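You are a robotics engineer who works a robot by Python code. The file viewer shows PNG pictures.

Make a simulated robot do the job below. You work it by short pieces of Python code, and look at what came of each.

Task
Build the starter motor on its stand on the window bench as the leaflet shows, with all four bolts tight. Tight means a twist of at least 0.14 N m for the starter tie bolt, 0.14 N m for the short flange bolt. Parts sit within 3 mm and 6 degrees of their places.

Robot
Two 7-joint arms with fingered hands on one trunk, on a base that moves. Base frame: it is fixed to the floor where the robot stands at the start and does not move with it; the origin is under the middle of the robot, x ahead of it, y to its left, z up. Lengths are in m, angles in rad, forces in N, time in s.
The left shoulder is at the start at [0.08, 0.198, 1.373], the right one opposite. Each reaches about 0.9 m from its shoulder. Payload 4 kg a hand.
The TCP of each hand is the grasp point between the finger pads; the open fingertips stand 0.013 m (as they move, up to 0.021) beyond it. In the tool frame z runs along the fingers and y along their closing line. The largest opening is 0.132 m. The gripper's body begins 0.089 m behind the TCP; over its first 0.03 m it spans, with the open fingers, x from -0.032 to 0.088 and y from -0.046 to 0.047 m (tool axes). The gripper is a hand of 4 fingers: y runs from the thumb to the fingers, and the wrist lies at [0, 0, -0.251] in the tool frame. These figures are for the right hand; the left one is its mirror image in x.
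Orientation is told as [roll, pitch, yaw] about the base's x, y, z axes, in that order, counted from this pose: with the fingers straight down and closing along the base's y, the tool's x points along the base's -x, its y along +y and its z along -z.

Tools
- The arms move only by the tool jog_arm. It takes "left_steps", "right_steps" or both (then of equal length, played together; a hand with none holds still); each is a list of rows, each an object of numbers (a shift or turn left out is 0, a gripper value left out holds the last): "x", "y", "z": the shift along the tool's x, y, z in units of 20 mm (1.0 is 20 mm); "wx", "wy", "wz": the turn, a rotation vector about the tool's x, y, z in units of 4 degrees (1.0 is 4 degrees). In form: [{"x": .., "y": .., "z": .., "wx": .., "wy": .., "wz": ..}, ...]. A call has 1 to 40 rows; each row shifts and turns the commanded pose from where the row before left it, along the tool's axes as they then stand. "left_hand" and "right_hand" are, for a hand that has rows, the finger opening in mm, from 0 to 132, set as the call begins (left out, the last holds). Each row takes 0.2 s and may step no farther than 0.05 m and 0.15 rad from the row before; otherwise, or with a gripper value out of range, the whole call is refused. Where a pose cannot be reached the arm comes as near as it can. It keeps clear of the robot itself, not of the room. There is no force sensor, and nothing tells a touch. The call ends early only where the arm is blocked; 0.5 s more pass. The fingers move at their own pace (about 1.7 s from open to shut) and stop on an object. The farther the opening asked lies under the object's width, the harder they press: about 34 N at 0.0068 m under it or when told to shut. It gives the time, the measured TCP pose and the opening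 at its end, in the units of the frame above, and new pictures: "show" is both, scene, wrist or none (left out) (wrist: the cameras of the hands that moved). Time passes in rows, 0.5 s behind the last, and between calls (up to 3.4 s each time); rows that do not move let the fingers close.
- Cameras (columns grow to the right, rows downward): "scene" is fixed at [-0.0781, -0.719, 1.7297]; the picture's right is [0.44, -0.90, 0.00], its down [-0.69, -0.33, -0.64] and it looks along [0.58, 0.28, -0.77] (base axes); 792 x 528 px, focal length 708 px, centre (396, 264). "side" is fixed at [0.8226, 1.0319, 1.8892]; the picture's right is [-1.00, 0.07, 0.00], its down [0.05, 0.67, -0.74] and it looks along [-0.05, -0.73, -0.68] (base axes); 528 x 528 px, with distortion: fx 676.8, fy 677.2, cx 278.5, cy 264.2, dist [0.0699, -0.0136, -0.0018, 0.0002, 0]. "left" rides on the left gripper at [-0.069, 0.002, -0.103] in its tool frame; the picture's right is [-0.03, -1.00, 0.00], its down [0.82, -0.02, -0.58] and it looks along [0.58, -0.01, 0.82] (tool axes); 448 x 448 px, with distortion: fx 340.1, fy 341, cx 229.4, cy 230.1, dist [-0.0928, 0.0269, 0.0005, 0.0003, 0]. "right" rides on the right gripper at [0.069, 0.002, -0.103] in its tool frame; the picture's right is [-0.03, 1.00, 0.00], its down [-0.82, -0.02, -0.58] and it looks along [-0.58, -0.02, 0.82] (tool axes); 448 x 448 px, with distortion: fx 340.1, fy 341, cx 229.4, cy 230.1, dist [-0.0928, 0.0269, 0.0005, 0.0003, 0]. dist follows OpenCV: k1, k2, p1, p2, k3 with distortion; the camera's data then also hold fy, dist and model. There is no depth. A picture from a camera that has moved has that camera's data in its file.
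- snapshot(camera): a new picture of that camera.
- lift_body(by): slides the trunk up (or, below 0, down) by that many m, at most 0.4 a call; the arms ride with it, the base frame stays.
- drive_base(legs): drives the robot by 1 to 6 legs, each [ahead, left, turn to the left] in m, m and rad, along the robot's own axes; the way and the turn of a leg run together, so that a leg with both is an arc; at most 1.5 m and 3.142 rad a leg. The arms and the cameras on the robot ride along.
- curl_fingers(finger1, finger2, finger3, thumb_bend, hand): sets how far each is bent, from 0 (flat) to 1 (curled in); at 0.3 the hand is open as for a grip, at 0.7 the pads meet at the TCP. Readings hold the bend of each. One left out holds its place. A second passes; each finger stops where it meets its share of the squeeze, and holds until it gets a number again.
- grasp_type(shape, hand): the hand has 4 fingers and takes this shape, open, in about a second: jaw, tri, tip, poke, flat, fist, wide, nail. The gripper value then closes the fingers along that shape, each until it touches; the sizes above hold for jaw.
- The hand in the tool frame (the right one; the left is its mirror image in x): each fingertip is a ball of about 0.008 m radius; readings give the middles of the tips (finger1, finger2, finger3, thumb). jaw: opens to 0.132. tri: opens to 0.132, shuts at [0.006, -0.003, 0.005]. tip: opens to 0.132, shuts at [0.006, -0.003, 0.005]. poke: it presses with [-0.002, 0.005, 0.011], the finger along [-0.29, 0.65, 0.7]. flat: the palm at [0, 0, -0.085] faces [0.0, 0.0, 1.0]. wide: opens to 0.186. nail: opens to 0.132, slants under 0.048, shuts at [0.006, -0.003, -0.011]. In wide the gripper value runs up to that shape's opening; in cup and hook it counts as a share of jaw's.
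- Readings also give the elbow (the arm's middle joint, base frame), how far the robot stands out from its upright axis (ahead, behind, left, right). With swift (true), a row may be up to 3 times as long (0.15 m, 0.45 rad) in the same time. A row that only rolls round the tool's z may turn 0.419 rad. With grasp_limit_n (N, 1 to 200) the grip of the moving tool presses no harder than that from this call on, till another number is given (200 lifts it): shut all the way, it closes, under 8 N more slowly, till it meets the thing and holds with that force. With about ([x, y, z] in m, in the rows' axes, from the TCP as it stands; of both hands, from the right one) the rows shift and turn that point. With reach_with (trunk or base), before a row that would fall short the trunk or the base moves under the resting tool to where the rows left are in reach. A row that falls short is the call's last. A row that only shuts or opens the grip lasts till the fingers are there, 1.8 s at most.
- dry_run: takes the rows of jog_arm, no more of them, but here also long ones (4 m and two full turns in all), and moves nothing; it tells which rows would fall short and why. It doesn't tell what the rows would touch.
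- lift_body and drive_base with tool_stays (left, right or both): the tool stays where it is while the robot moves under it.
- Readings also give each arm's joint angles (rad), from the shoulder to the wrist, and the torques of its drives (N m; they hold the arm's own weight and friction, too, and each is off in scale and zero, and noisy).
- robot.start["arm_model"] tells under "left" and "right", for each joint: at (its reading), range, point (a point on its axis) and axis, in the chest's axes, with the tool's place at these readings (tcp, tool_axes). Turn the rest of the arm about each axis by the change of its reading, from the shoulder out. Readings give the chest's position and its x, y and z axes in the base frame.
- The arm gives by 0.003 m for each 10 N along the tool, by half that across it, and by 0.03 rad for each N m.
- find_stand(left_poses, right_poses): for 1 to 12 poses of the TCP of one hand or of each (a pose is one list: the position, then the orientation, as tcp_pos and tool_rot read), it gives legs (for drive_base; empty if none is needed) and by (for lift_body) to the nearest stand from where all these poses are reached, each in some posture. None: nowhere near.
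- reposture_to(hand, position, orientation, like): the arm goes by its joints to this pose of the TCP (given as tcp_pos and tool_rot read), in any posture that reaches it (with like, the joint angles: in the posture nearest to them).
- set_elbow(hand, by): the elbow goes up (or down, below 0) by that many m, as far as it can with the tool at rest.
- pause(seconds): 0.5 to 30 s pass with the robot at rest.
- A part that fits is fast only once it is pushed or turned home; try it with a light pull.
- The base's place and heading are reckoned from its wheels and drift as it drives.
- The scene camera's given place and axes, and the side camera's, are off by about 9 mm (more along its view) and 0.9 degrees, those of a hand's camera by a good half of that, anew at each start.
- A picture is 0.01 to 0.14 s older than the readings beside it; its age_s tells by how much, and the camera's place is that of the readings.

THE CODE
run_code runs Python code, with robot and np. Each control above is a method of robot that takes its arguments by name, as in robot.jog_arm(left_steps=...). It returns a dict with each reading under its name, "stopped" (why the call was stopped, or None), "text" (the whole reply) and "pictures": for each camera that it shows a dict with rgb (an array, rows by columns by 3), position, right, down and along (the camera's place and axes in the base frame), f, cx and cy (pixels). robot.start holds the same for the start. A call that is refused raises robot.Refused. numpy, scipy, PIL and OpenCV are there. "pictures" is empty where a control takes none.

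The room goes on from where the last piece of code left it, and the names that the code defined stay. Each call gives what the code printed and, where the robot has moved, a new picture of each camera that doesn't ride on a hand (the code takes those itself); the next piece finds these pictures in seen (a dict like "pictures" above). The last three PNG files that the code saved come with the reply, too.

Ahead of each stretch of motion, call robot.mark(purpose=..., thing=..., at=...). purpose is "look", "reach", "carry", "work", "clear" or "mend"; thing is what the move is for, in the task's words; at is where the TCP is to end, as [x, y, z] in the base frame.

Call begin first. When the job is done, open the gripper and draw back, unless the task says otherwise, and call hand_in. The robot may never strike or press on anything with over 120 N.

Request:
begin()

```text
The code runs in /workdir/runs/start0.
t: 0.0
left_tcp_pos: [0.5065, -0.0331, 1.0199]
left_tool_rot: [0.0, 0.001, 0.0]
left_grip_width: 0.132
left_shape: jaw
left_bend: [0.3, 0.3, 0.3, 0.3]
left_fingertips: [[-0.0178, 0.0735, 0.0046], [0.0182, 0.075, 0.0053], [0.0184, -0.0738, 0.005], [-0.0183, -0.0737, 0.0054]]
left_joint angles: [-0.492, 0.182, 0.904, 0.974, 1.857, 2.85, -2.361]
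left_joint torques: [-0.68, 12.0, 13.23, 5.45, 0.05, -0.03, -0.03]
left_elbow: [0.2519, 0.1038, 1.161]
right_tcp_pos: [0.301, -0.4413, 1.0208]
right_tool_rot: [0.001, 0.002, 0.002]
right_grip_width: 0.132
right_shape: jaw
right_bend: [0.3, 0.3, 0.3, 0.3]
right_fingertips: [[0.0181, 0.074, 0.005], [-0.0182, 0.0739, 0.0053], [-0.0179, -0.0738, 0.005], [0.0178, -0.0738, 0.0058]]
right_joint angles: [0.836, -0.712, 1.553, 1.22, 1.848, 2.861, -0.559]
right_joint torques: [0.18, 6.88, 10.63, 6.07, 0.13, 0.1, 0.12]
right_elbow: [0.1067, -0.2282, 1.1602]
trunk travel left (down, up): [-0.783, 0.057]
robot x, y, heading: [0.0001, 0.0014, -0.002]
stands out: [0.602, 0.275, 0.288, 0.523]
chest position: [0.0028, -0.001, 1.3727]
chest axes: [[1.0, 0.0, -0.0017], [0.0, 1.0, 0.0011], [0.0017, -0.0011, 1.0]]
at 0 s; pictures: scene, side
```

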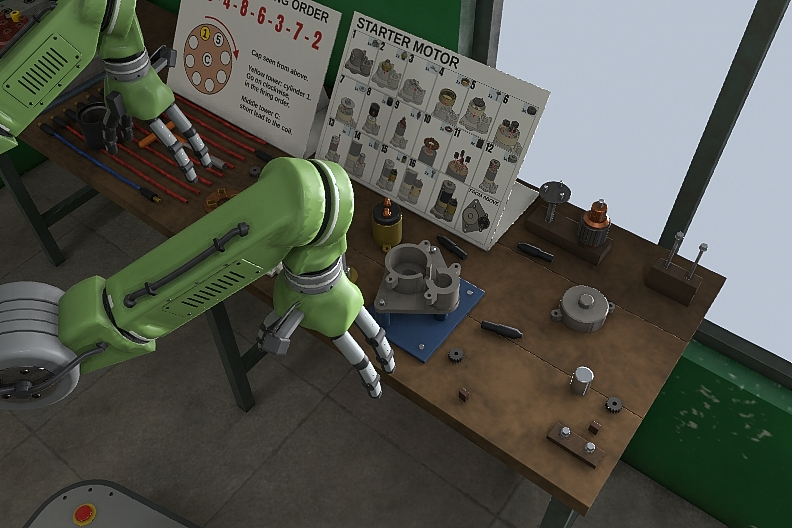

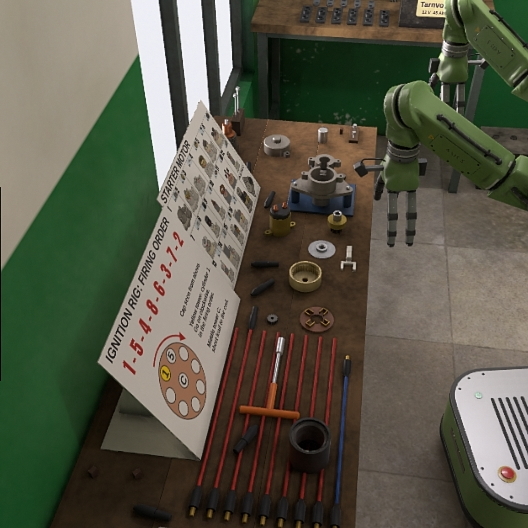

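```python
from PIL import Image
import cv2, os
print(robot.start.keys())
print(robot.start['arm_model'])
P={}
for c in ['scene','side','left','right']:
    r=robot.snapshot(camera=c)
    p=r['pictures'][c]; P[c]=p
    print(c,{k:(v if k!='rgb' else v.shape) for k,v in p.items()})
def save(a,name,box=None,s=1):
    im=Image.fromarray(np.asarray(a).astype(np.uint8))
    if box: im=im.crop(box)
    if s!=1: im=im.resize((int(im.width*s),int(im.height*s)),Image.BICUBIC)
    im.save(name)
save(P['scene']['rgb'],'a.png',(310,0,560,260),5)
save(P['left']['rgb'],'b.png',None,2)
save(P['right']['rgb'],'c.png',None,2)
print(os.getcwd())
```

```text
dict_keys(['stopped', 'text', 't', 'left_tcp_pos', 'left_tool_rot', 'left_grip_width', 'left_shape', 'left_bend', 'left_fingertips', 'left_joint angles', 'left_joint torques', 'left_elbow', 'right_tcp_pos', 'right_tool_rot', 'right_grip_width', 'right_shape', 'right_bend', 'right_fingertips', 'right_joint angles', 'right_joint torques', 'right_elbow', 'trunk travel left (down, up)', 'robot x, y, heading', 'stands out', 'chest position', 'chest axes', 'pictures', 'arm_model'])
{'left': {'at': [-0.49306, 0.18239, 0.90321, 0.97389, 1.8572, 2.84942, -2.36195], 'range': [[-1.8675, 1.8675], [-1.15192, 2.16421], [-0.45379, 1.65806], [0.03491, 2.56563], [-2.86234, 2.86234], [-2.86234, 2.86234], [-3.00197, 3.00197]], 'point': [[0.0775, 0.1991, 0.1001], [0.0776, 0.199, 0.0001], [0.1047, 0.1844, -0.165], [0.2505, 0.1061, -0.2112], [0.3413, 0.0573, -0.1969], [0.5025, -0.0293, -0.0991], [0.5027, -0.0294, -0.1691]], 'axis': [[-0.0017, 0.0011, 1.0], [-0.4733, -0.8809, 0.0001], [-0.4733, -0.8809, 0.0001], [-0.4733, -0.8809, 0.0001], [-0.777, 0.4174, -0.4713], [-0.6177, 0.6096, 0.4969], [-0.0033, 0.0021, 1.0]], 'slides': [False, False, False, False, False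, False, False], 'tcp': [0.5033, -0.0298, -0.3505], 'tool_axes': [[-1.0, -0.0003, -0.0032], [-0.0003, 1.0, -0.0021], [0.0033, -0.0021, -1.0]]}, 'right': {'at': [0.83531, -0.71279, 1.55317, 1.22033, 1.84743, 2.8599, -0.55868], 'range': [[-1.8675, 1.8675], [-1.15192, 2.16421], [-0.45379, 1.65806], [0.03491, 2.56563], [-2.86234, 2.86234], [-2.86234, 2.86234], [-3.00197, 3.00197]], 'point': [[0.0775, -0.1959, 0.1005], [0.0776, -0.196, 0.0005], [0.0042, -0.1148, -0.1268], [0.1044, -0.2254, -0.2117], [0.1736, -0.3019, -0.1973], [0.2962, -0.4375, -0.0993], [0.2964, -0.4376, -0.1693]], 'axis': [[0.0017, -0.0011, -1.0], [-0.7415, -0.671, -0.0005], [-0.7415, -0.671, -0.0005], [-0.7415, -0.671, -0.0005], [0.5912, -0.6537, 0.4724], [0.7355, -0.4597, -0.4978], [0.0025, -0.0013, -1.0]], 'slides': [False, False, False, False, False, False, False], 'tcp': [0.2968, -0.4378, -0.3506], 'tool_axes': [[-1.0, 0.0001, -0.0025], [0.0001, 1.0, -0.0013], [0.0025, -0.0013, -1.0]]}}
scene {'position': array([-0.0781, -0.719 ,  1.7297]), 'right': array([ 0.4357, -0.9001,  0.    ]), 'down': array([-0.6911, -0.3345, -0.6407]), 'along': array([ 0.5767,  0.2791, -0.7678]), 'f': 708.2, 'cx': 396.0, 'cy': 264.0, 'age_s': 0.031, 'rgb': (528, 792, 3)}
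side {'position': array([0.8226, 1.0319, 1.8892]), 'right': array([-0.9973,  0.0736,  0.    ]), 'down': array([ 0.0498,  0.6741, -0.7369]), 'along': array([-0.0543, -0.7349, -0.676 ]), 'f': 676.8, 'cx': 278.5, 'cy': 264.2, 'fy': 677.2, 'dist': array([ 0.0699, -0.0136, -0.0018,  0.0002,  0.    ]), 'model': 'radial', 'age_s': 0.053, 'rgb': (528, 528, 3)}
left {'position': array([ 0.5784, -0.0299,  1.1245]), 'right': array([ 2.730e-02, -9.997e-01, -6.000e-04]), 'down': array([-0.8154, -0.0226,  0.5784]), 'along': array([-0.5783, -0.0153, -0.8157]), 'f': 340.1, 'cx': 229.4, 'cy': 230.1, 'fy': 341.0, 'dist': array([-0.0928,  0.0269,  0.0005,  0.0003,  0.    ]), 'model': 'radial', 'age_s': 0.045, 'rgb': (448, 448, 3)}
right {'position': array([ 0.2317, -0.4396,  1.1228]), 'right': array([ 2.630e-02,  9.997e-01, -4.000e-04]), 'down': array([ 0.8165, -0.0212,  0.5769]), 'along': array([ 0.5768, -0.0155, -0.8168]), 'f': 340.1, 'cx': 229.4, 'cy': 230.1, 'fy': 341.0, 'dist': array([-0.0928,  0.0269,  0.0005,  0.0003,  0.    ]), 'model': 'radial', 'age_s': 0.025, 'rgb': (448, 448, 3)}
/workdir/runs/start0
at 0 s; pictures: a.png, b.png, c.png
```

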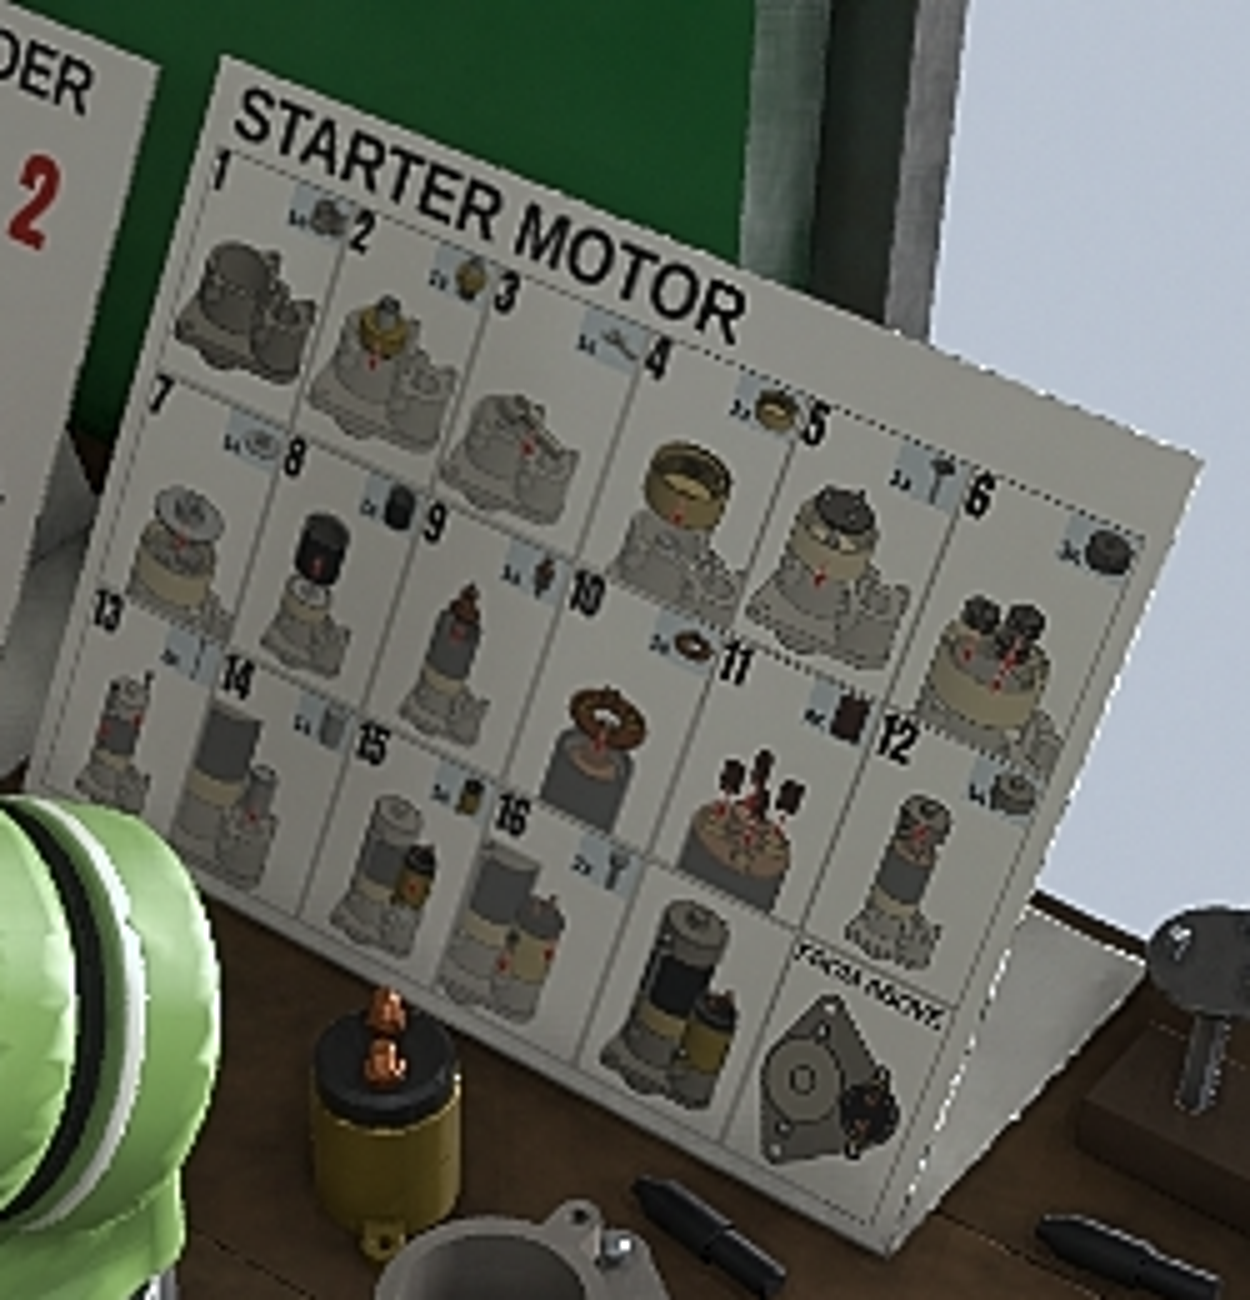

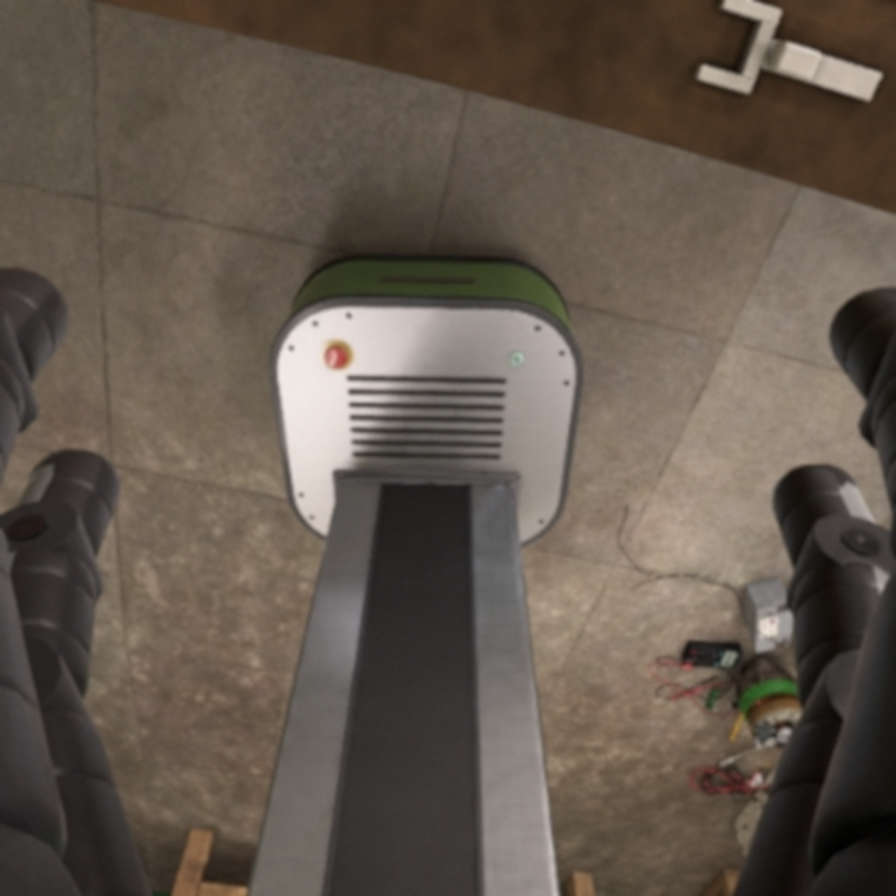

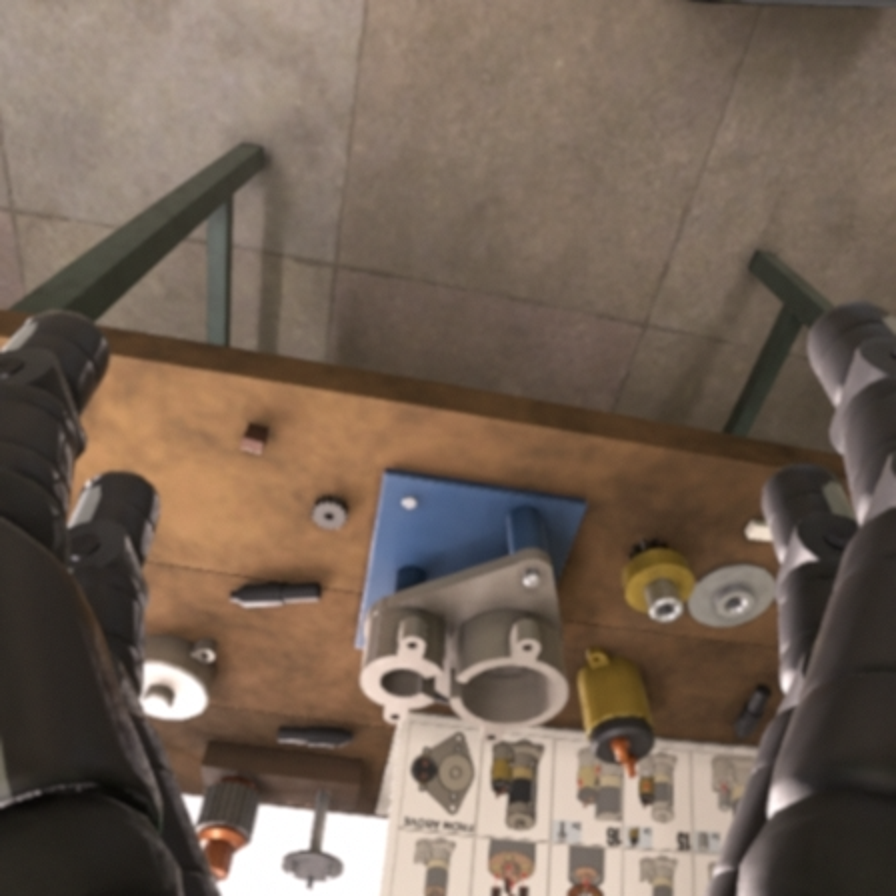

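```python
save(P['scene']['rgb'],'a.png',(350,160,740,500),3.5)
save(P['side']['rgb'],'b.png',(200,90,400,350),5)
save(P['side']['rgb'],'c.png',(180,290,400,528),5)
```

```text
at 0 s; pictures: a.png, b.png, c.png
```

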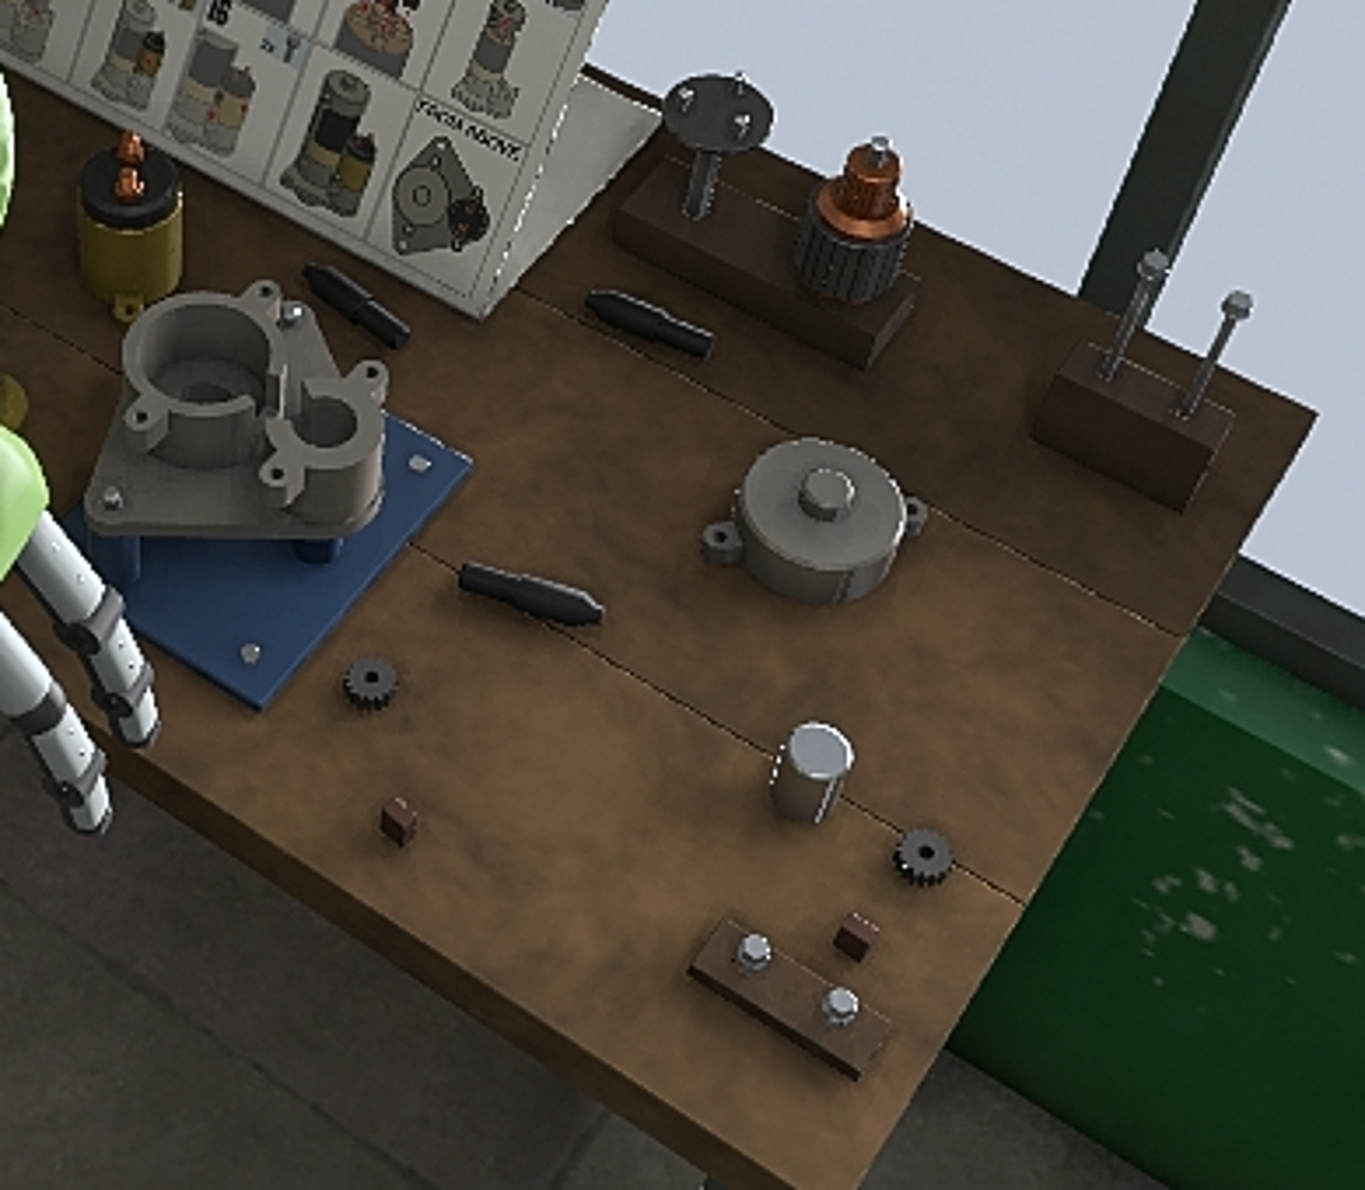

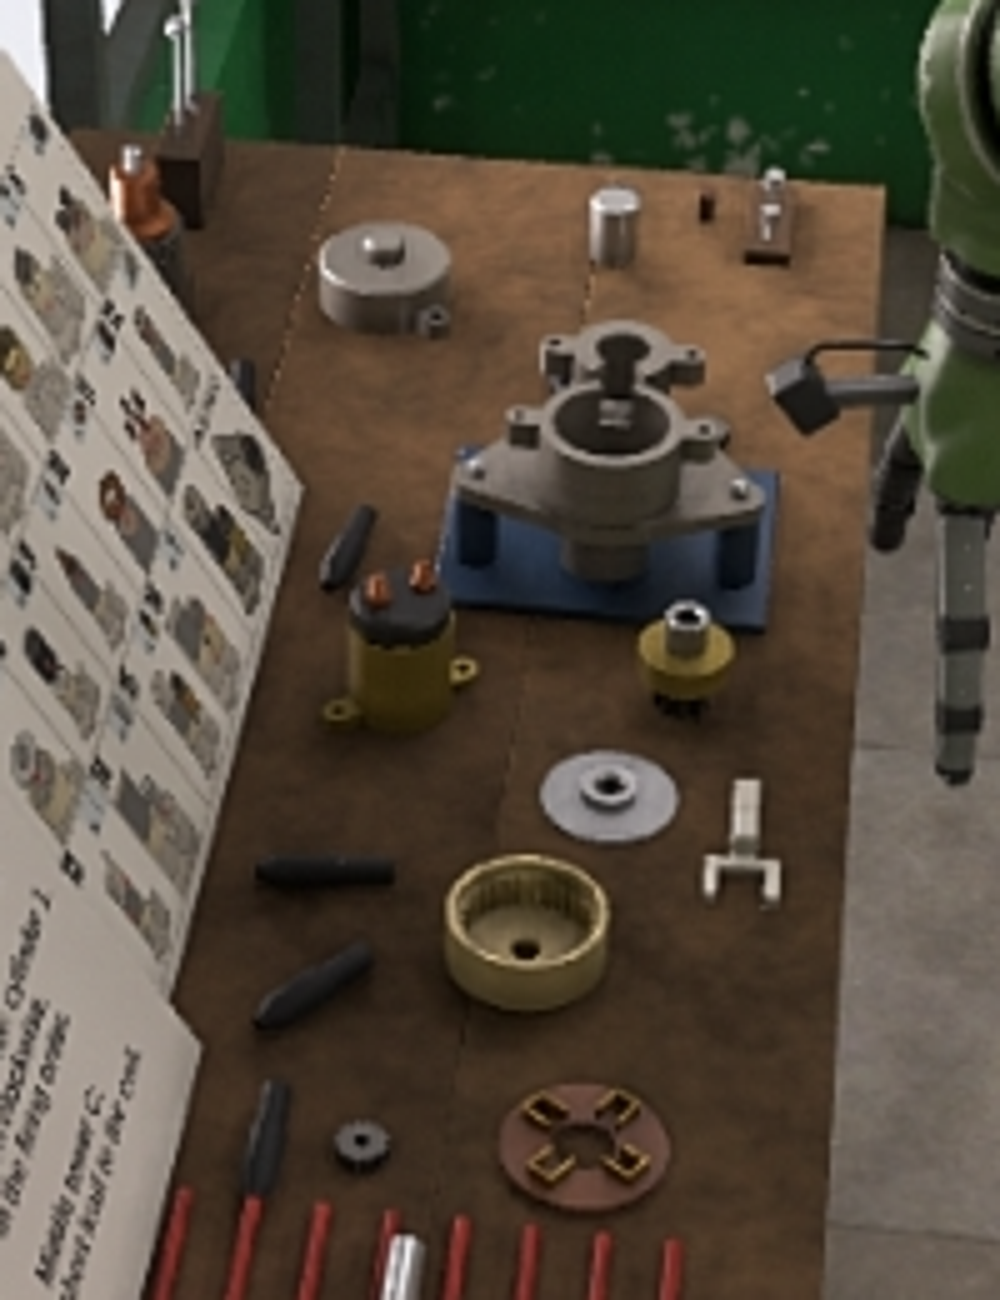

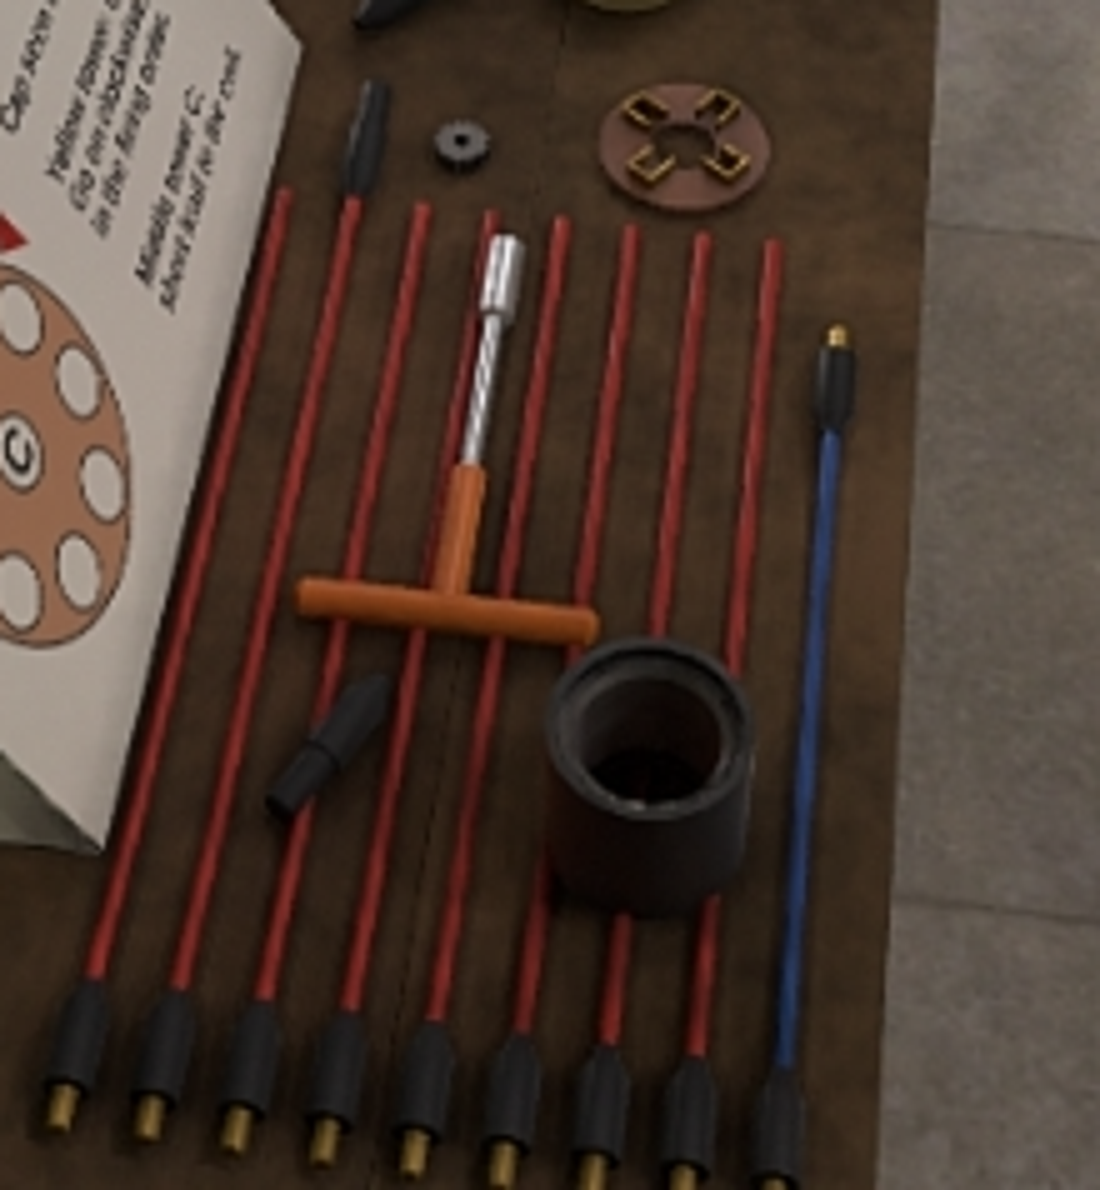

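```python
save(P['side']['rgb'],'a.png',(40,380,240,528),6)
save(P['scene']['rgb'],'b.png',(0,0,330,300),4)
# rectify leaflet
src=np.float32([[354.2,11.0],[550.7,91.5],[488,251],[314,158]])
dst=np.float32([[0,0],[1500,0],[1500,1050],[0,1050]])
H=cv2.getPerspectiveTransform(src,dst)
w=cv2.warpPerspective(P['scene']['rgb'],H,(1500,1050),flags=cv2.INTER_CUBIC)
save(np.clip(w*1.6,0,255),'c.png')
```

```text
at 0 s; pictures: a.png, b.png, c.png
```

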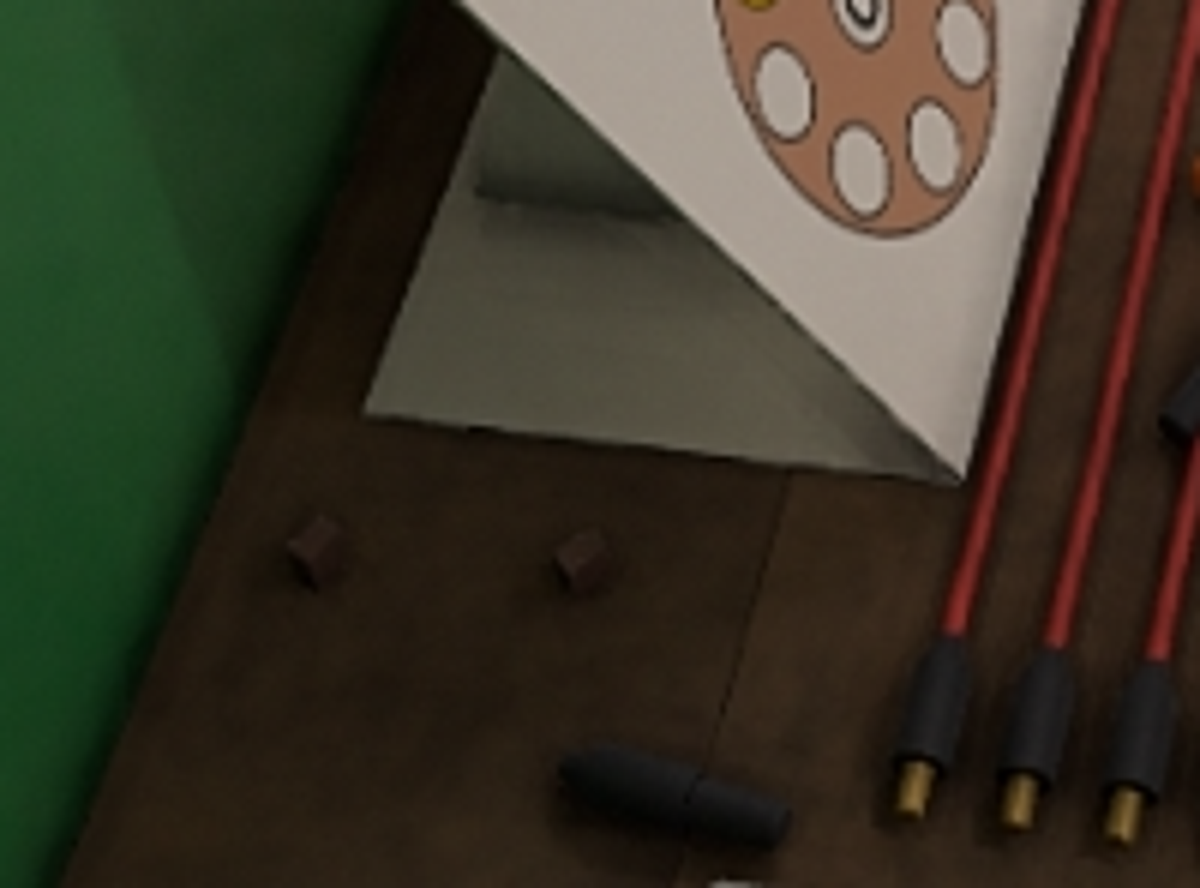

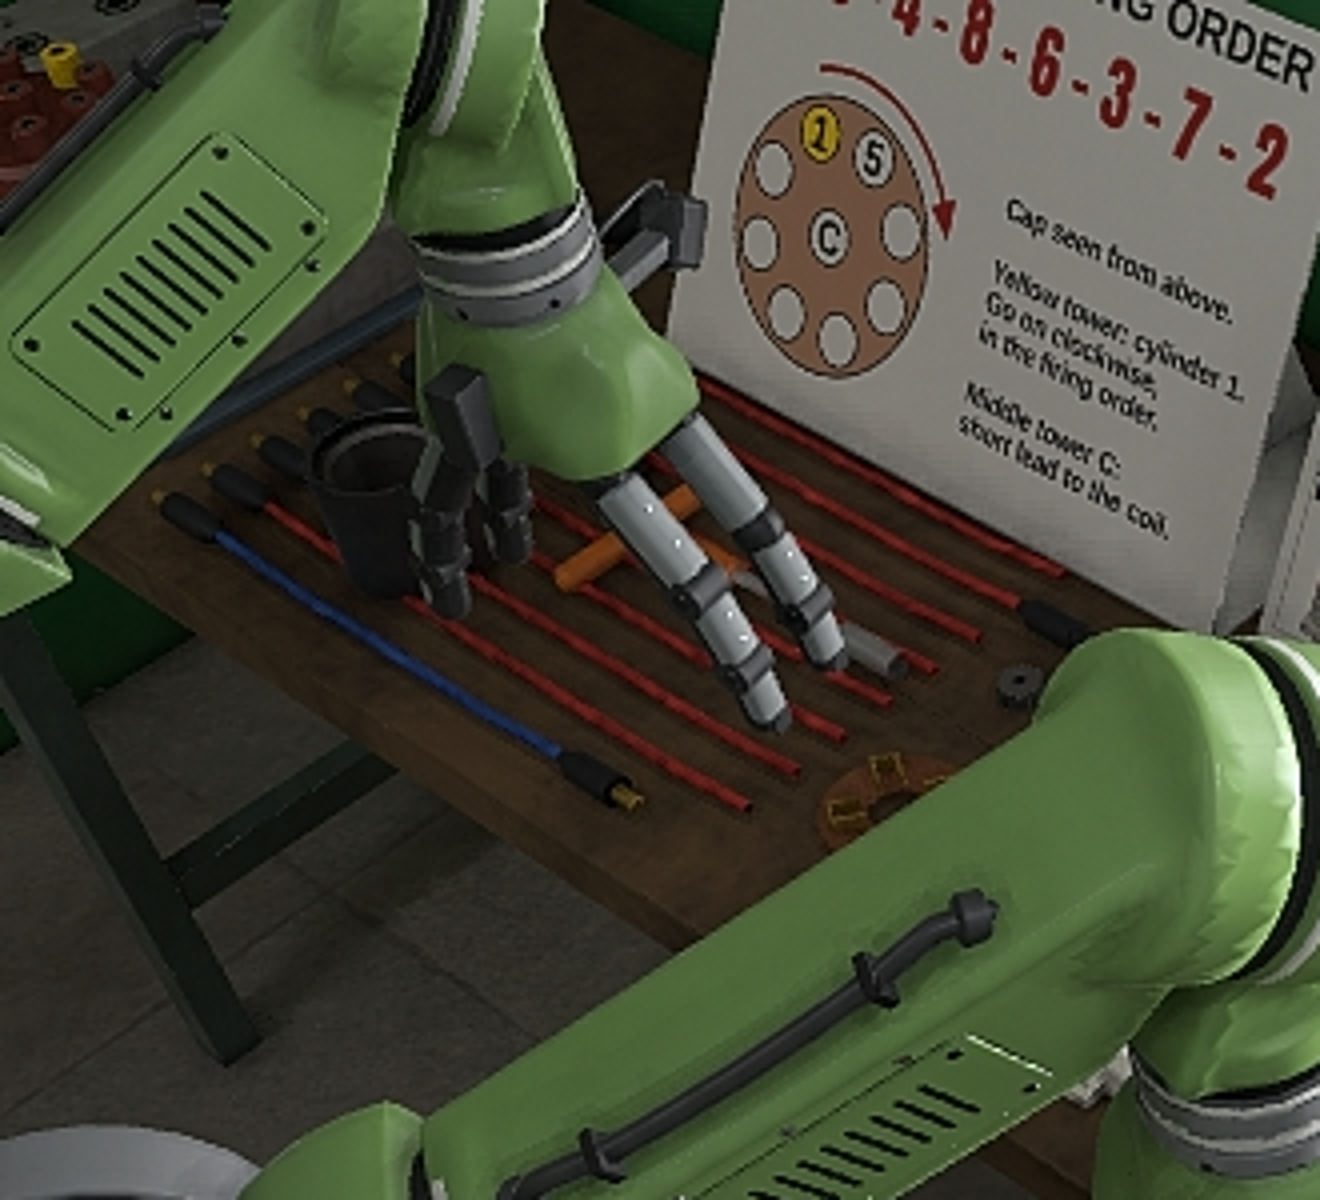

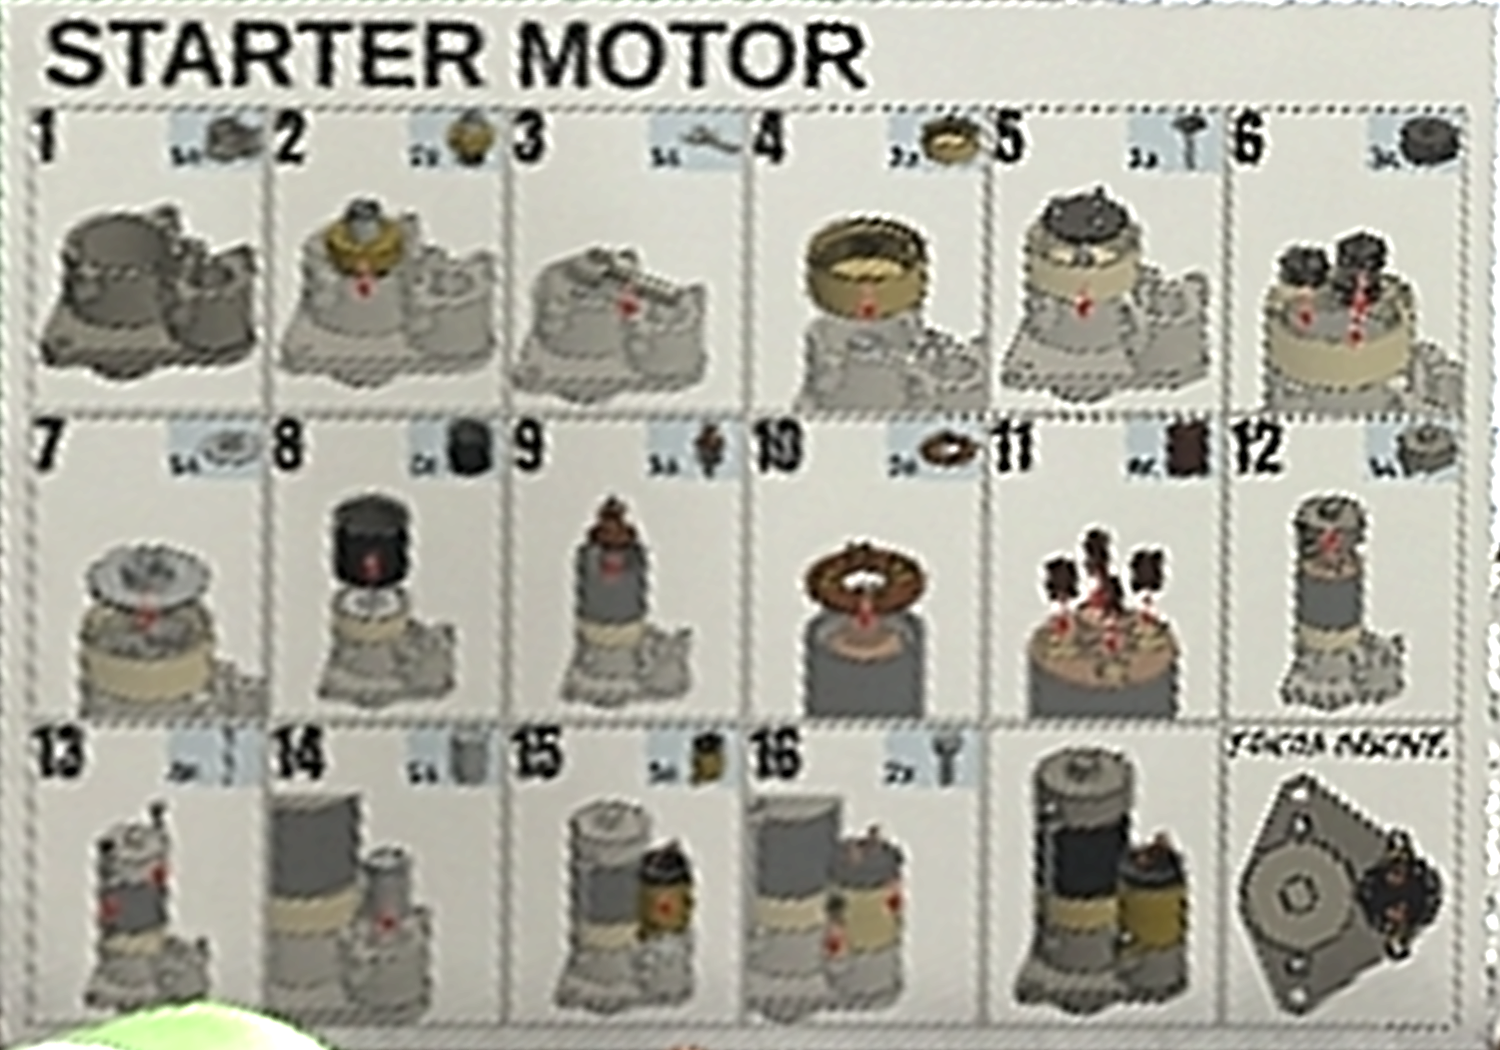

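```python
lib = r'''
import numpy as np, cv2, pickle
from PIL import Image, ImageDraw
from scipy.spatial.transform import Rotation as Rot
from scipy.optimize import least_squares
np.set_printoptions(precision=4,suppress=True,linewidth=170)
def camK(p):
    return np.array([[p['f'],0,p['cx']],[0,p.get('fy',p['f']),p['cy']],[0,0,1.]]), np.array(p.get('dist',np.zeros(5)),float)
def camR(p):
    R=np.array([p['right'],p['down'],p['along']],float).T
    u,s,vt=np.linalg.svd(R); return u@vt
def ray(p,uv):
    K,d=camK(p)
    n=cv2.undistortPoints(np.array(uv,float).reshape(-1,1,2),K,d).reshape(-1,2)
    v=np.c_[n,np.ones(len(n))]@camR(p).T
    v/=np.linalg.norm(v,axis=1)[:,None]
    return np.array(p['position'],float), (v[0] if np.ndim(uv)==1 else v)
def proj(p,X):
    K,d=camK(p); X=np.array(X,float); one=X.ndim==1
    c=(X.reshape(-1,3)-p['position'])@camR(p)
    x=c[:,0]/c[:,2]; y=c[:,1]/c[:,2]; r2=x*x+y*y
    f=1+d[0]*r2+d[1]*r2*r2+d[4]*r2**3
    xd=x*f+2*d[2]*x*y+d[3]*(r2+2*x*x); yd=y*f+d[2]*(r2+2*y*y)+2*d[3]*x*y
    o=np.c_[K[0,0]*xd+K[0,2],K[1,1]*yd+K[1,2]]
    return o[0] if one else o
def onz(p,uv,z):
    o,v=ray(p,uv)
    if v.ndim==1: return o+v*(z-o[2])/v[2]
    return o+v*((z-o[2])/v[:,2])[:,None]
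def tri(obs):
    A=np.zeros((3,3)); b=np.zeros(3); L=[]
    for p,uv in obs:
        o,v=ray(p,uv); M=np.eye(3)-np.outer(v,v); A+=M; b+=M@o; L.append((M,o))
    X=np.linalg.solve(A,b)
    return X,np.array([np.linalg.norm(M@(X-o)) for M,o in L])
def save(a,name,box=None,s=1,gain=1):
    im=Image.fromarray(np.clip(np.asarray(a).astype(float)*gain,0,255).astype(np.uint8))
    if box: im=im.crop(box)
    if s!=1: im=im.resize((int(im.width*s),int(im.height*s)),Image.BICUBIC)
    im.save(name)
'''
open('lib.py','w').write(lib); exec(lib)
S,D,Rr,Ll=P['scene'],P['side'],P['right'],P['left']
sc=lambda x,y:(350+x/3.5-0.5,160+y/3.5-0.5)
sd=lambda x,y:(200+x/5-0.5,90+y/5-0.5)
sd2=lambda x,y:(180+x/5-0.5,290+y/5-0.5)
rr=lambda x,y:(x/2-0.5,y/2-0.5)
pts={'ear tie near':[(S,sc(141,416)),(D,sd(705,430)),(Rr,rr(527,647))],
'ear tie far':[(S,sc(267,291)),(D,sd(520,414))],
'ear sol near':[(S,sc(276,473)),(D,sd(690,354)),(Rr,rr(413,644))],
'ear sol far':[(S,sc(371,372)),(D,sd(555,345))],
'flange bolt near':[(S,sc(112,497)),(D,sd(740,487)),(Rr,rr(532,578))],
'cap top':[(S,sc(828,487)),(D,sd(383,240)),(Rr,rr(157,702))],
'plunger top':[(S,sc(820,750)),(D,sd(614,198))],
'bench corner':[(S,(586.5,511)),(D,sd(884,186))],
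'bolt1':[(S,sc(755,946)),(D,sd(770,211))],
'bolt2':[(S,sc(842,1000)),(D,sd(775,176))],
'arm top':[(S,sc(881,145)),(D,sd(133,151))],
'pinion top':[(Rr,rr(665,608)),(D,sd(688,612))],
'plate top':[(Rr,rr(733,603)),(D,sd(608,785))],
'planet L':[(S,(1020/4,683/4)),(D,sd(362,1140))],
'stand corner':[(S,sc(260,708)),(D,sd(779,473)),(Rr,rr(386,472))],
'tube top':[(S,(385/4,462/4)),(D,sd2(650,728))],
}
for k,v in pts.items(): print(k,*tri(v))
```

```text
ear tie near [ 0.5495 -0.4089  0.8619] [0.0058 0.0056 0.0004]
ear tie far [ 0.6438 -0.4293  0.8617] [0.0066 0.0066]
ear sol near [ 0.5472 -0.4766  0.8617] [0.0061 0.0072 0.0014]
ear sol far [ 0.6189 -0.4922  0.8617] [0.0061 0.0061]
flange bolt near [ 0.5282 -0.4047  0.8265] [0.0069 0.0069 0.0012]
cap top [ 0.6963 -0.6981  0.7991] [0.0061 0.0085 0.0031]
plunger top [ 0.5549 -0.734   0.802 ] [0.0064 0.0064]
bench corner [ 0.3727 -0.8008  0.7608] [0.0083 0.0083]
bolt1 [ 0.4596 -0.7359  0.7884] [0.0052 0.0052]
bolt2 [ 0.4509 -0.7748  0.7892] [0.0047 0.0047]
arm top [ 0.8408 -0.6645  0.8852] [0.0078 0.0078]
pinion top [ 0.5713 -0.3149  0.8182] [0.0029 0.0029]
plate top [ 0.6201 -0.2421  0.7693] [0.0013 0.0013]
planet L [ 0.7536 -0.0094  0.7624] [0.0084 0.0084]
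stand corner [ 0.4892 -0.4968  0.7671] [0.0062 0.0062 0.0025]
tube top [0.7069 0.3351 0.8139] [0.008 0.008]
at 0 s; pictures: none, as the robot has not moved
```

```python
for k,p,uv,z in [('brushL1',D,(93,471),0.772),('brushL2',D,(137,473),0.772),('fork',D,sd(743,850),0.766),('ring',D,sd(527,912),0.79),
 ('holder',D,sd(585,1143),0.765),('sol',D,sd(400,603),0.825),('socket',D,sd2(508,240),0.768),('T',D,sd2(450,610),0.768),('tube',D,sd2(650,728),0.835),('pinion',D,sd(688,612),0.812),
 ('carrier',S,sc(718,112),0.86),('tie1',S,sc(1153,262),0.90),('tie2',S,sc(1238,302),0.90),('pl1',S,sc(371,678),0.77),('pl2',S,sc(925,852),0.77),('br1',S,sc(398,810),0.775),('br2',S,sc(858,925),0.775),
 ('edge1',D,(377,128),0.76),('edge2',D,(356,527),0.76),('edgeS1',S,(586.5,511),0.76),('edgeS2',S,(20,136),0.76),('back',S,(726,278),0.76),
 ('leaf bl',S,(314,158),0.76),('leaf br',S,(488,251),0.76),('ign bl',D,(201,460),0.76),('ign br',D,(240,299),0.76),('leafD br',D,sd(303,487),0.76)]:
    print(k,onz(p,uv,z))
print('leaf top right',tri([(S,(550.7,91.5)),(D,(200.5,100))]))
print('leg',onz(Rr,rr(255,152),0.0),onz(Rr,rr(760,260),0.0),onz(S,(246,410),0),onz(S,(58,264),0))
print('base front', onz(Ll,rr(428,262),0.05),onz(Ll,rr(428,300),0.3),onz(Ll,rr(428,475),0.3))
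print(robot.start['text'])
```

```text
brushL1 [1.1102 0.3473 0.772 ]
brushL2 [1.0306 0.358  0.772 ]
fork [ 0.5596 -0.1936  0.766 ]
ring [ 0.6739 -0.1316  0.79  ]
holder [ 0.66   -0.0043  0.765 ]
sol [ 0.7196 -0.3279  0.825 ]
socket [0.7444 0.0502 0.768 ]
T [0.7821 0.2411 0.768 ]
tube [0.7158 0.3441 0.835 ]
pinion [ 0.5715 -0.3261  0.812 ]
carrier [ 0.8446 -0.5806  0.86  ]
tie1 [ 0.7949 -0.7934  0.9   ]
tie2 [ 0.7871 -0.8325  0.9   ]
pl1 [ 0.5171 -0.5365  0.77  ]
pl2 [ 0.5396 -0.787   0.77  ]
br1 [ 0.4564 -0.5743  0.775 ]
br2 [ 0.4901 -0.7701  0.775 ]
edge1 [ 0.3769 -0.8033  0.76  ]
edge2 [0.6482 0.482  0.76  ]
edgeS1 [ 0.3649 -0.7969  0.76  ]
edgeS2 [0.6214 0.4968 0.76  ]
back [ 0.8737 -0.9015  0.76  ]
leaf bl [ 0.8307 -0.0935  0.76  ]
leaf br [ 0.7504 -0.5031  0.76  ]
ign bl [0.9163 0.3334 0.76  ]
ign br [ 0.8305 -0.0824  0.76  ]
leafD br [ 0.7599 -0.5203  0.76  ]
leaf top right (array([ 0.9018, -0.5308,  1.0235]), array([0.0063, 0.0063]))
leg [ 0.4261 -0.7655  0.    ] [0.6183 0.0625 0.    ] [0.5792 0.0514 0.    ] [0.7526 0.8776 0.    ]
base front [0.2086 0.0121 0.05  ] [0.2448 0.0022 0.3   ] [-0.0328  0.0019  0.3   ]
t: 0.0
left_tcp_pos: [0.5065, -0.0331, 1.0199]
left_tool_rot: [0.0, 0.001, 0.0]
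left_grip_width: 0.132
left_shape: jaw
left_bend: [0.3, 0.3, 0.3, 0.3]
left_fingertips: [[-0.0178, 0.0735, 0.0046], [0.0182, 0.075, 0.0053], [0.0184, -0.0738, 0.005], [-0.0183, -0.0737, 0.0054]]
left_joint angles: [-0.492, 0.182, 0.904, 0.974, 1.857, 2.85, -2.361]
left_joint torques: [-0.68, 12.0, 13.23, 5.45, 0.05, -0.03, -0.03]
left_elbow: [0.2519, 0.1038, 1.161]
right_tcp_pos: [0.301, -0.4413, 1.0208]
right_tool_rot: [0.001, 0.002, 0.002]
right_grip_width: 0.132
right_shape: jaw
right_bend: [0.3, 0.3, 0.3, 0.3]
right_fingertips: [[0.0181, 0.074, 0.005], [-0.0182, 0.0739, 0.0053], [-0.0179, -0.0738, 0.005], [0.0178, -0.0738, 0.0058]]
right_joint angles: [0.836, -0.712, 1.553, 1.22, 1.848, 2.861, -0.559]
right_joint torques: [0.18, 6.88, 10.63, 6.07, 0.13, 0.1, 0.12]
right_elbow: [0.1067, -0.2282, 1.1602]
trunk travel left (down, up): [-0.783, 0.057]
robot x, y, heading: [0.0001, 0.0014, -0.002]
stands out: [0.602, 0.275, 0.288, 0.523]
chest position: [0.0028, -0.001, 1.3727]
chest axes: [[1.0, 0.0, -0.0017], [0.0, 1.0, 0.0011], [0.0017, -0.0011, 1.0]]
at 0 s; pictures: none, as the robot has not moved
```

```python
lib2 = r'''
AM=robot.start['arm_model']
def fk(hand,q,full=False):
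    m=AM[hand]; T=np.eye(4); pts=[]
    for i in range(7):
        a=np.array(m['axis'][i]); a/=np.linalg.norm(a); p=np.array(m['point'][i])
        pts.append(T[:3,:3]@p+T[:3,3])
        R=Rot.from_rotvec(a*(q[i]-m['at'][i])).as_matrix()
        Ti=np.eye(4); Ti[:3,:3]=R; Ti[:3,3]=p-R@p
        T=T@Ti
    pos=T[:3,:3]@np.array(m['tcp'])+T[:3,3]; R=T[:3,:3]@np.array(m['tool_axes']).T
    return (pos,R,pts) if full else (pos,R)
R0=np.diag([-1.,1,-1])
def rpy2R(r): return Rot.from_euler('xyz',r).as_matrix()@R0
def R2rpy(R): return Rot.from_matrix(R@R0).as_euler('xyz')
def Rz(a): return Rot.from_euler('z',a).as_matrix()
def ik(hand,pos,R,q0=None,w=1e-3):
    m=AM[hand]; rg=np.array(m['range']); q0=np.array(m['at'] if q0 is None else q0)
    q0=np.clip(q0,rg[:,0]+1e-3,rg[:,1]-1e-3)
    def f(q):
        p,Rq=fk(hand,q); return np.r_[p-pos,0.3*Rot.from_matrix(Rq@R.T).as_rotvec(),w*(q-q0)]
    s=least_squares(f,q0,bounds=(rg[:,0],rg[:,1]),max_nfev=60)
    return s.x,np.linalg.norm(s.fun[:6])
'''
open('lib2.py','w').write(lib2); exec(lib2)
# reach map, tool down, right arm: radius from shoulder vs TCP height relative to chest
import time; t0=time.time()
for dz in [-0.62,-0.55,-0.5,-0.45,-0.4,-0.35,-0.3,-0.25,-0.2,-0.15,-0.1]:
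    s=''
    q=None
    for r in np.arange(0.2,0.68,0.03):
        q,e=ik('right',np.array([0.0776+r,-0.196,dz]),rpy2R([0,0,0.5]),q,w=1e-4)
        s+=' %.2f'%r if e<0.001 else '  -- '
    print(dz,s)
print(time.time()-t0)
```

```text
-0.62  0.20 0.23 0.26 0.29 0.32 0.35 0.38 0.41 0.44 0.47 0.50 0.53  --   --   --   --   -- 
-0.55  0.20 0.23 0.26 0.29 0.32 0.35 0.38 0.41 0.44 0.47 0.50 0.53 0.56  --   --   --   -- 
-0.5  0.20 0.23 0.26 0.29 0.32 0.35 0.38 0.41 0.44 0.47 0.50 0.53 0.56 0.59  --   --   -- 
-0.45  0.20 0.23 0.26 0.29 0.32 0.35 0.38 0.41 0.44 0.47 0.50 0.53 0.56 0.59  --   --   -- 
-0.4  0.20 0.23 0.26 0.29 0.32 0.35 0.38 0.41 0.44 0.47 0.50 0.53 0.56 0.59 0.62  --   -- 
-0.35   --  0.23 0.26 0.29 0.32 0.35 0.38 0.41 0.44 0.47 0.50 0.53 0.56 0.59 0.62  --   -- 
-0.3   --   --   --   --   --   --   --  0.41 0.44 0.47 0.50 0.53 0.56 0.59 0.62  --   -- 
-0.25   --   --   --   --   --   --   --   --   --  0.47 0.50 0.53 0.56 0.59 0.62  --   -- 
-0.2   --   --   --   --   --   --   --   --   --   --  0.50 0.53 0.56 0.59 0.62  --   -- 
-0.15   --   --   --   --   --   --   --   --   --   --   --   --  0.56 0.59 0.62  --   -- 
-0.1   --   --   --   --   --   --   --   --   --   --   --   --   --  0.59 0.62  --   -- 
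15.15805697441101
at 0 s; pictures: none, as the robot has not moved
```

```python
lib3 = r'''
import pickle,os
os.makedirs('pics',exist_ok=True)
if 'LOG' not in globals(): LOG=[]; EPOCH=[0]; LAST={}; CMD={}
def upd(r):
    LAST.update({k:v for k,v in r.items() if k not in('pictures',)}); return r
def pose(h,r=None):
    r=r or LAST
    return np.array(r[h+'_tcp_pos'],float), rpy2R(r[h+'_tool_rot'])
def snap(c,tag=''):
    r=robot.snapshot(camera=c); p=dict(r['pictures'][c])
    if c+'_tcp_pos' in r or 'left_tcp_pos' in r: upd(r)
    p['cam']=c; p['tag']=tag; p['epoch']=EPOCH[0]; p['id']=len(LOG)
    p['read']={k:v for k,v in LAST.items() if k!='text'}
    if c in CMD: p['cmd']=(CMD[c][0].copy(),CMD[c][1].copy())
    LOG.append(p); pickle.dump(p,open('pics/%04d.pkl'%p['id'],'wb')); return p
def drive_to(x,y,th,**kw):
    x0,y0,t0=LAST['robot x, y, heading']; d=Rz(-t0)[:2,:2]@np.array([x-x0,y-y0]); t=th-t0
    if abs(t)>1e-4:
        V=np.array([[np.sin(t)/t,-(1-np.cos(t))/t],[(1-np.cos(t))/t,np.sin(t)/t]]); d=np.linalg.solve(V,d)
    r=upd(robot.drive_base(legs=[[float(d[0]),float(d[1]),float(t)]],**kw)); EPOCH[0]+=1
    for h in('left','right'): CMD[h]=list(pose(h))
    return r
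'''
open('lib3.py','w').write(lib3); exec(lib3)
upd({k:v for k,v in robot.start.items() if k!='arm_model'})
r=robot.snapshot(camera='right'); print(r.keys()); print(r['text'])
for c in ['scene','side','left','right']: snap(c,'start')
robot.mark(purpose='reach',thing='drive pinion (step 2)',at=[0.571,-0.32,0.81])
r=drive_to(0.236,-0.241,-0.2075); print(r['text'])
for c in ['scene','side','left','right']: P[c]=snap(c,'afterdrive')
save(P['left']['rgb'],'b.png',None,2); save(P['right']['rgb'],'c.png',None,2)
```

```text
dict_keys(['stopped', 'text', 'taken', 'pictures'])
taken
t: 2.9
left_tcp_pos: [0.7282, -0.3722, 1.0202]
left_tool_rot: [0.002, 0.001, -0.198]
left_grip_width: 0.132
left_shape: jaw
left_bend: [0.3, 0.3, 0.3, 0.3]
left_fingertips: [[-0.0178, 0.0735, 0.0046], [0.0182, 0.075, 0.0053], [0.0184, -0.0738, 0.005], [-0.0183, -0.0737, 0.0054]]
left_joint angles: [-0.494, 0.182, 0.906, 0.97, 1.855, 2.85, -2.363]
left_joint torques: [-0.55, 11.8, 13.39, 5.61, -0.04, 0.03, -0.08]
left_elbow: [0.5078, -0.1883, 1.1658]
right_tcp_pos: [0.4421, -0.7317, 1.0193]
right_tool_rot: [0.001, 0.001, -0.198]
right_grip_width: 0.132
right_shape: jaw
right_bend: [0.3, 0.3, 0.3, 0.3]
right_fingertips: [[0.0181, 0.074, 0.005], [-0.0182, 0.0739, 0.0053], [-0.0179, -0.0738, 0.005], [0.0178, -0.0738, 0.0058]]
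right_joint angles: [0.834, -0.716, 1.557, 1.218, 1.847, 2.861, -0.56]
right_joint torques: [0.18, 6.17, 10.99, 6.03, 0.08, 0.18, 0.09]
right_elbow: [0.295, -0.4823, 1.1643]
trunk travel left (down, up): [-0.782, 0.058]
robot x, y, heading: [0.2391, -0.243, -0.203]
stands out: [0.602, 0.275, 0.287, 0.523]
chest position: [0.2392, -0.2445, 1.3729]
chest axes: [[0.9801, -0.1985, -0.0025], [0.1985, 0.9801, 0.0018], [0.002, -0.0023, 1.0]]
at 3 s; pictures: scene, side, b.png, c.png
```

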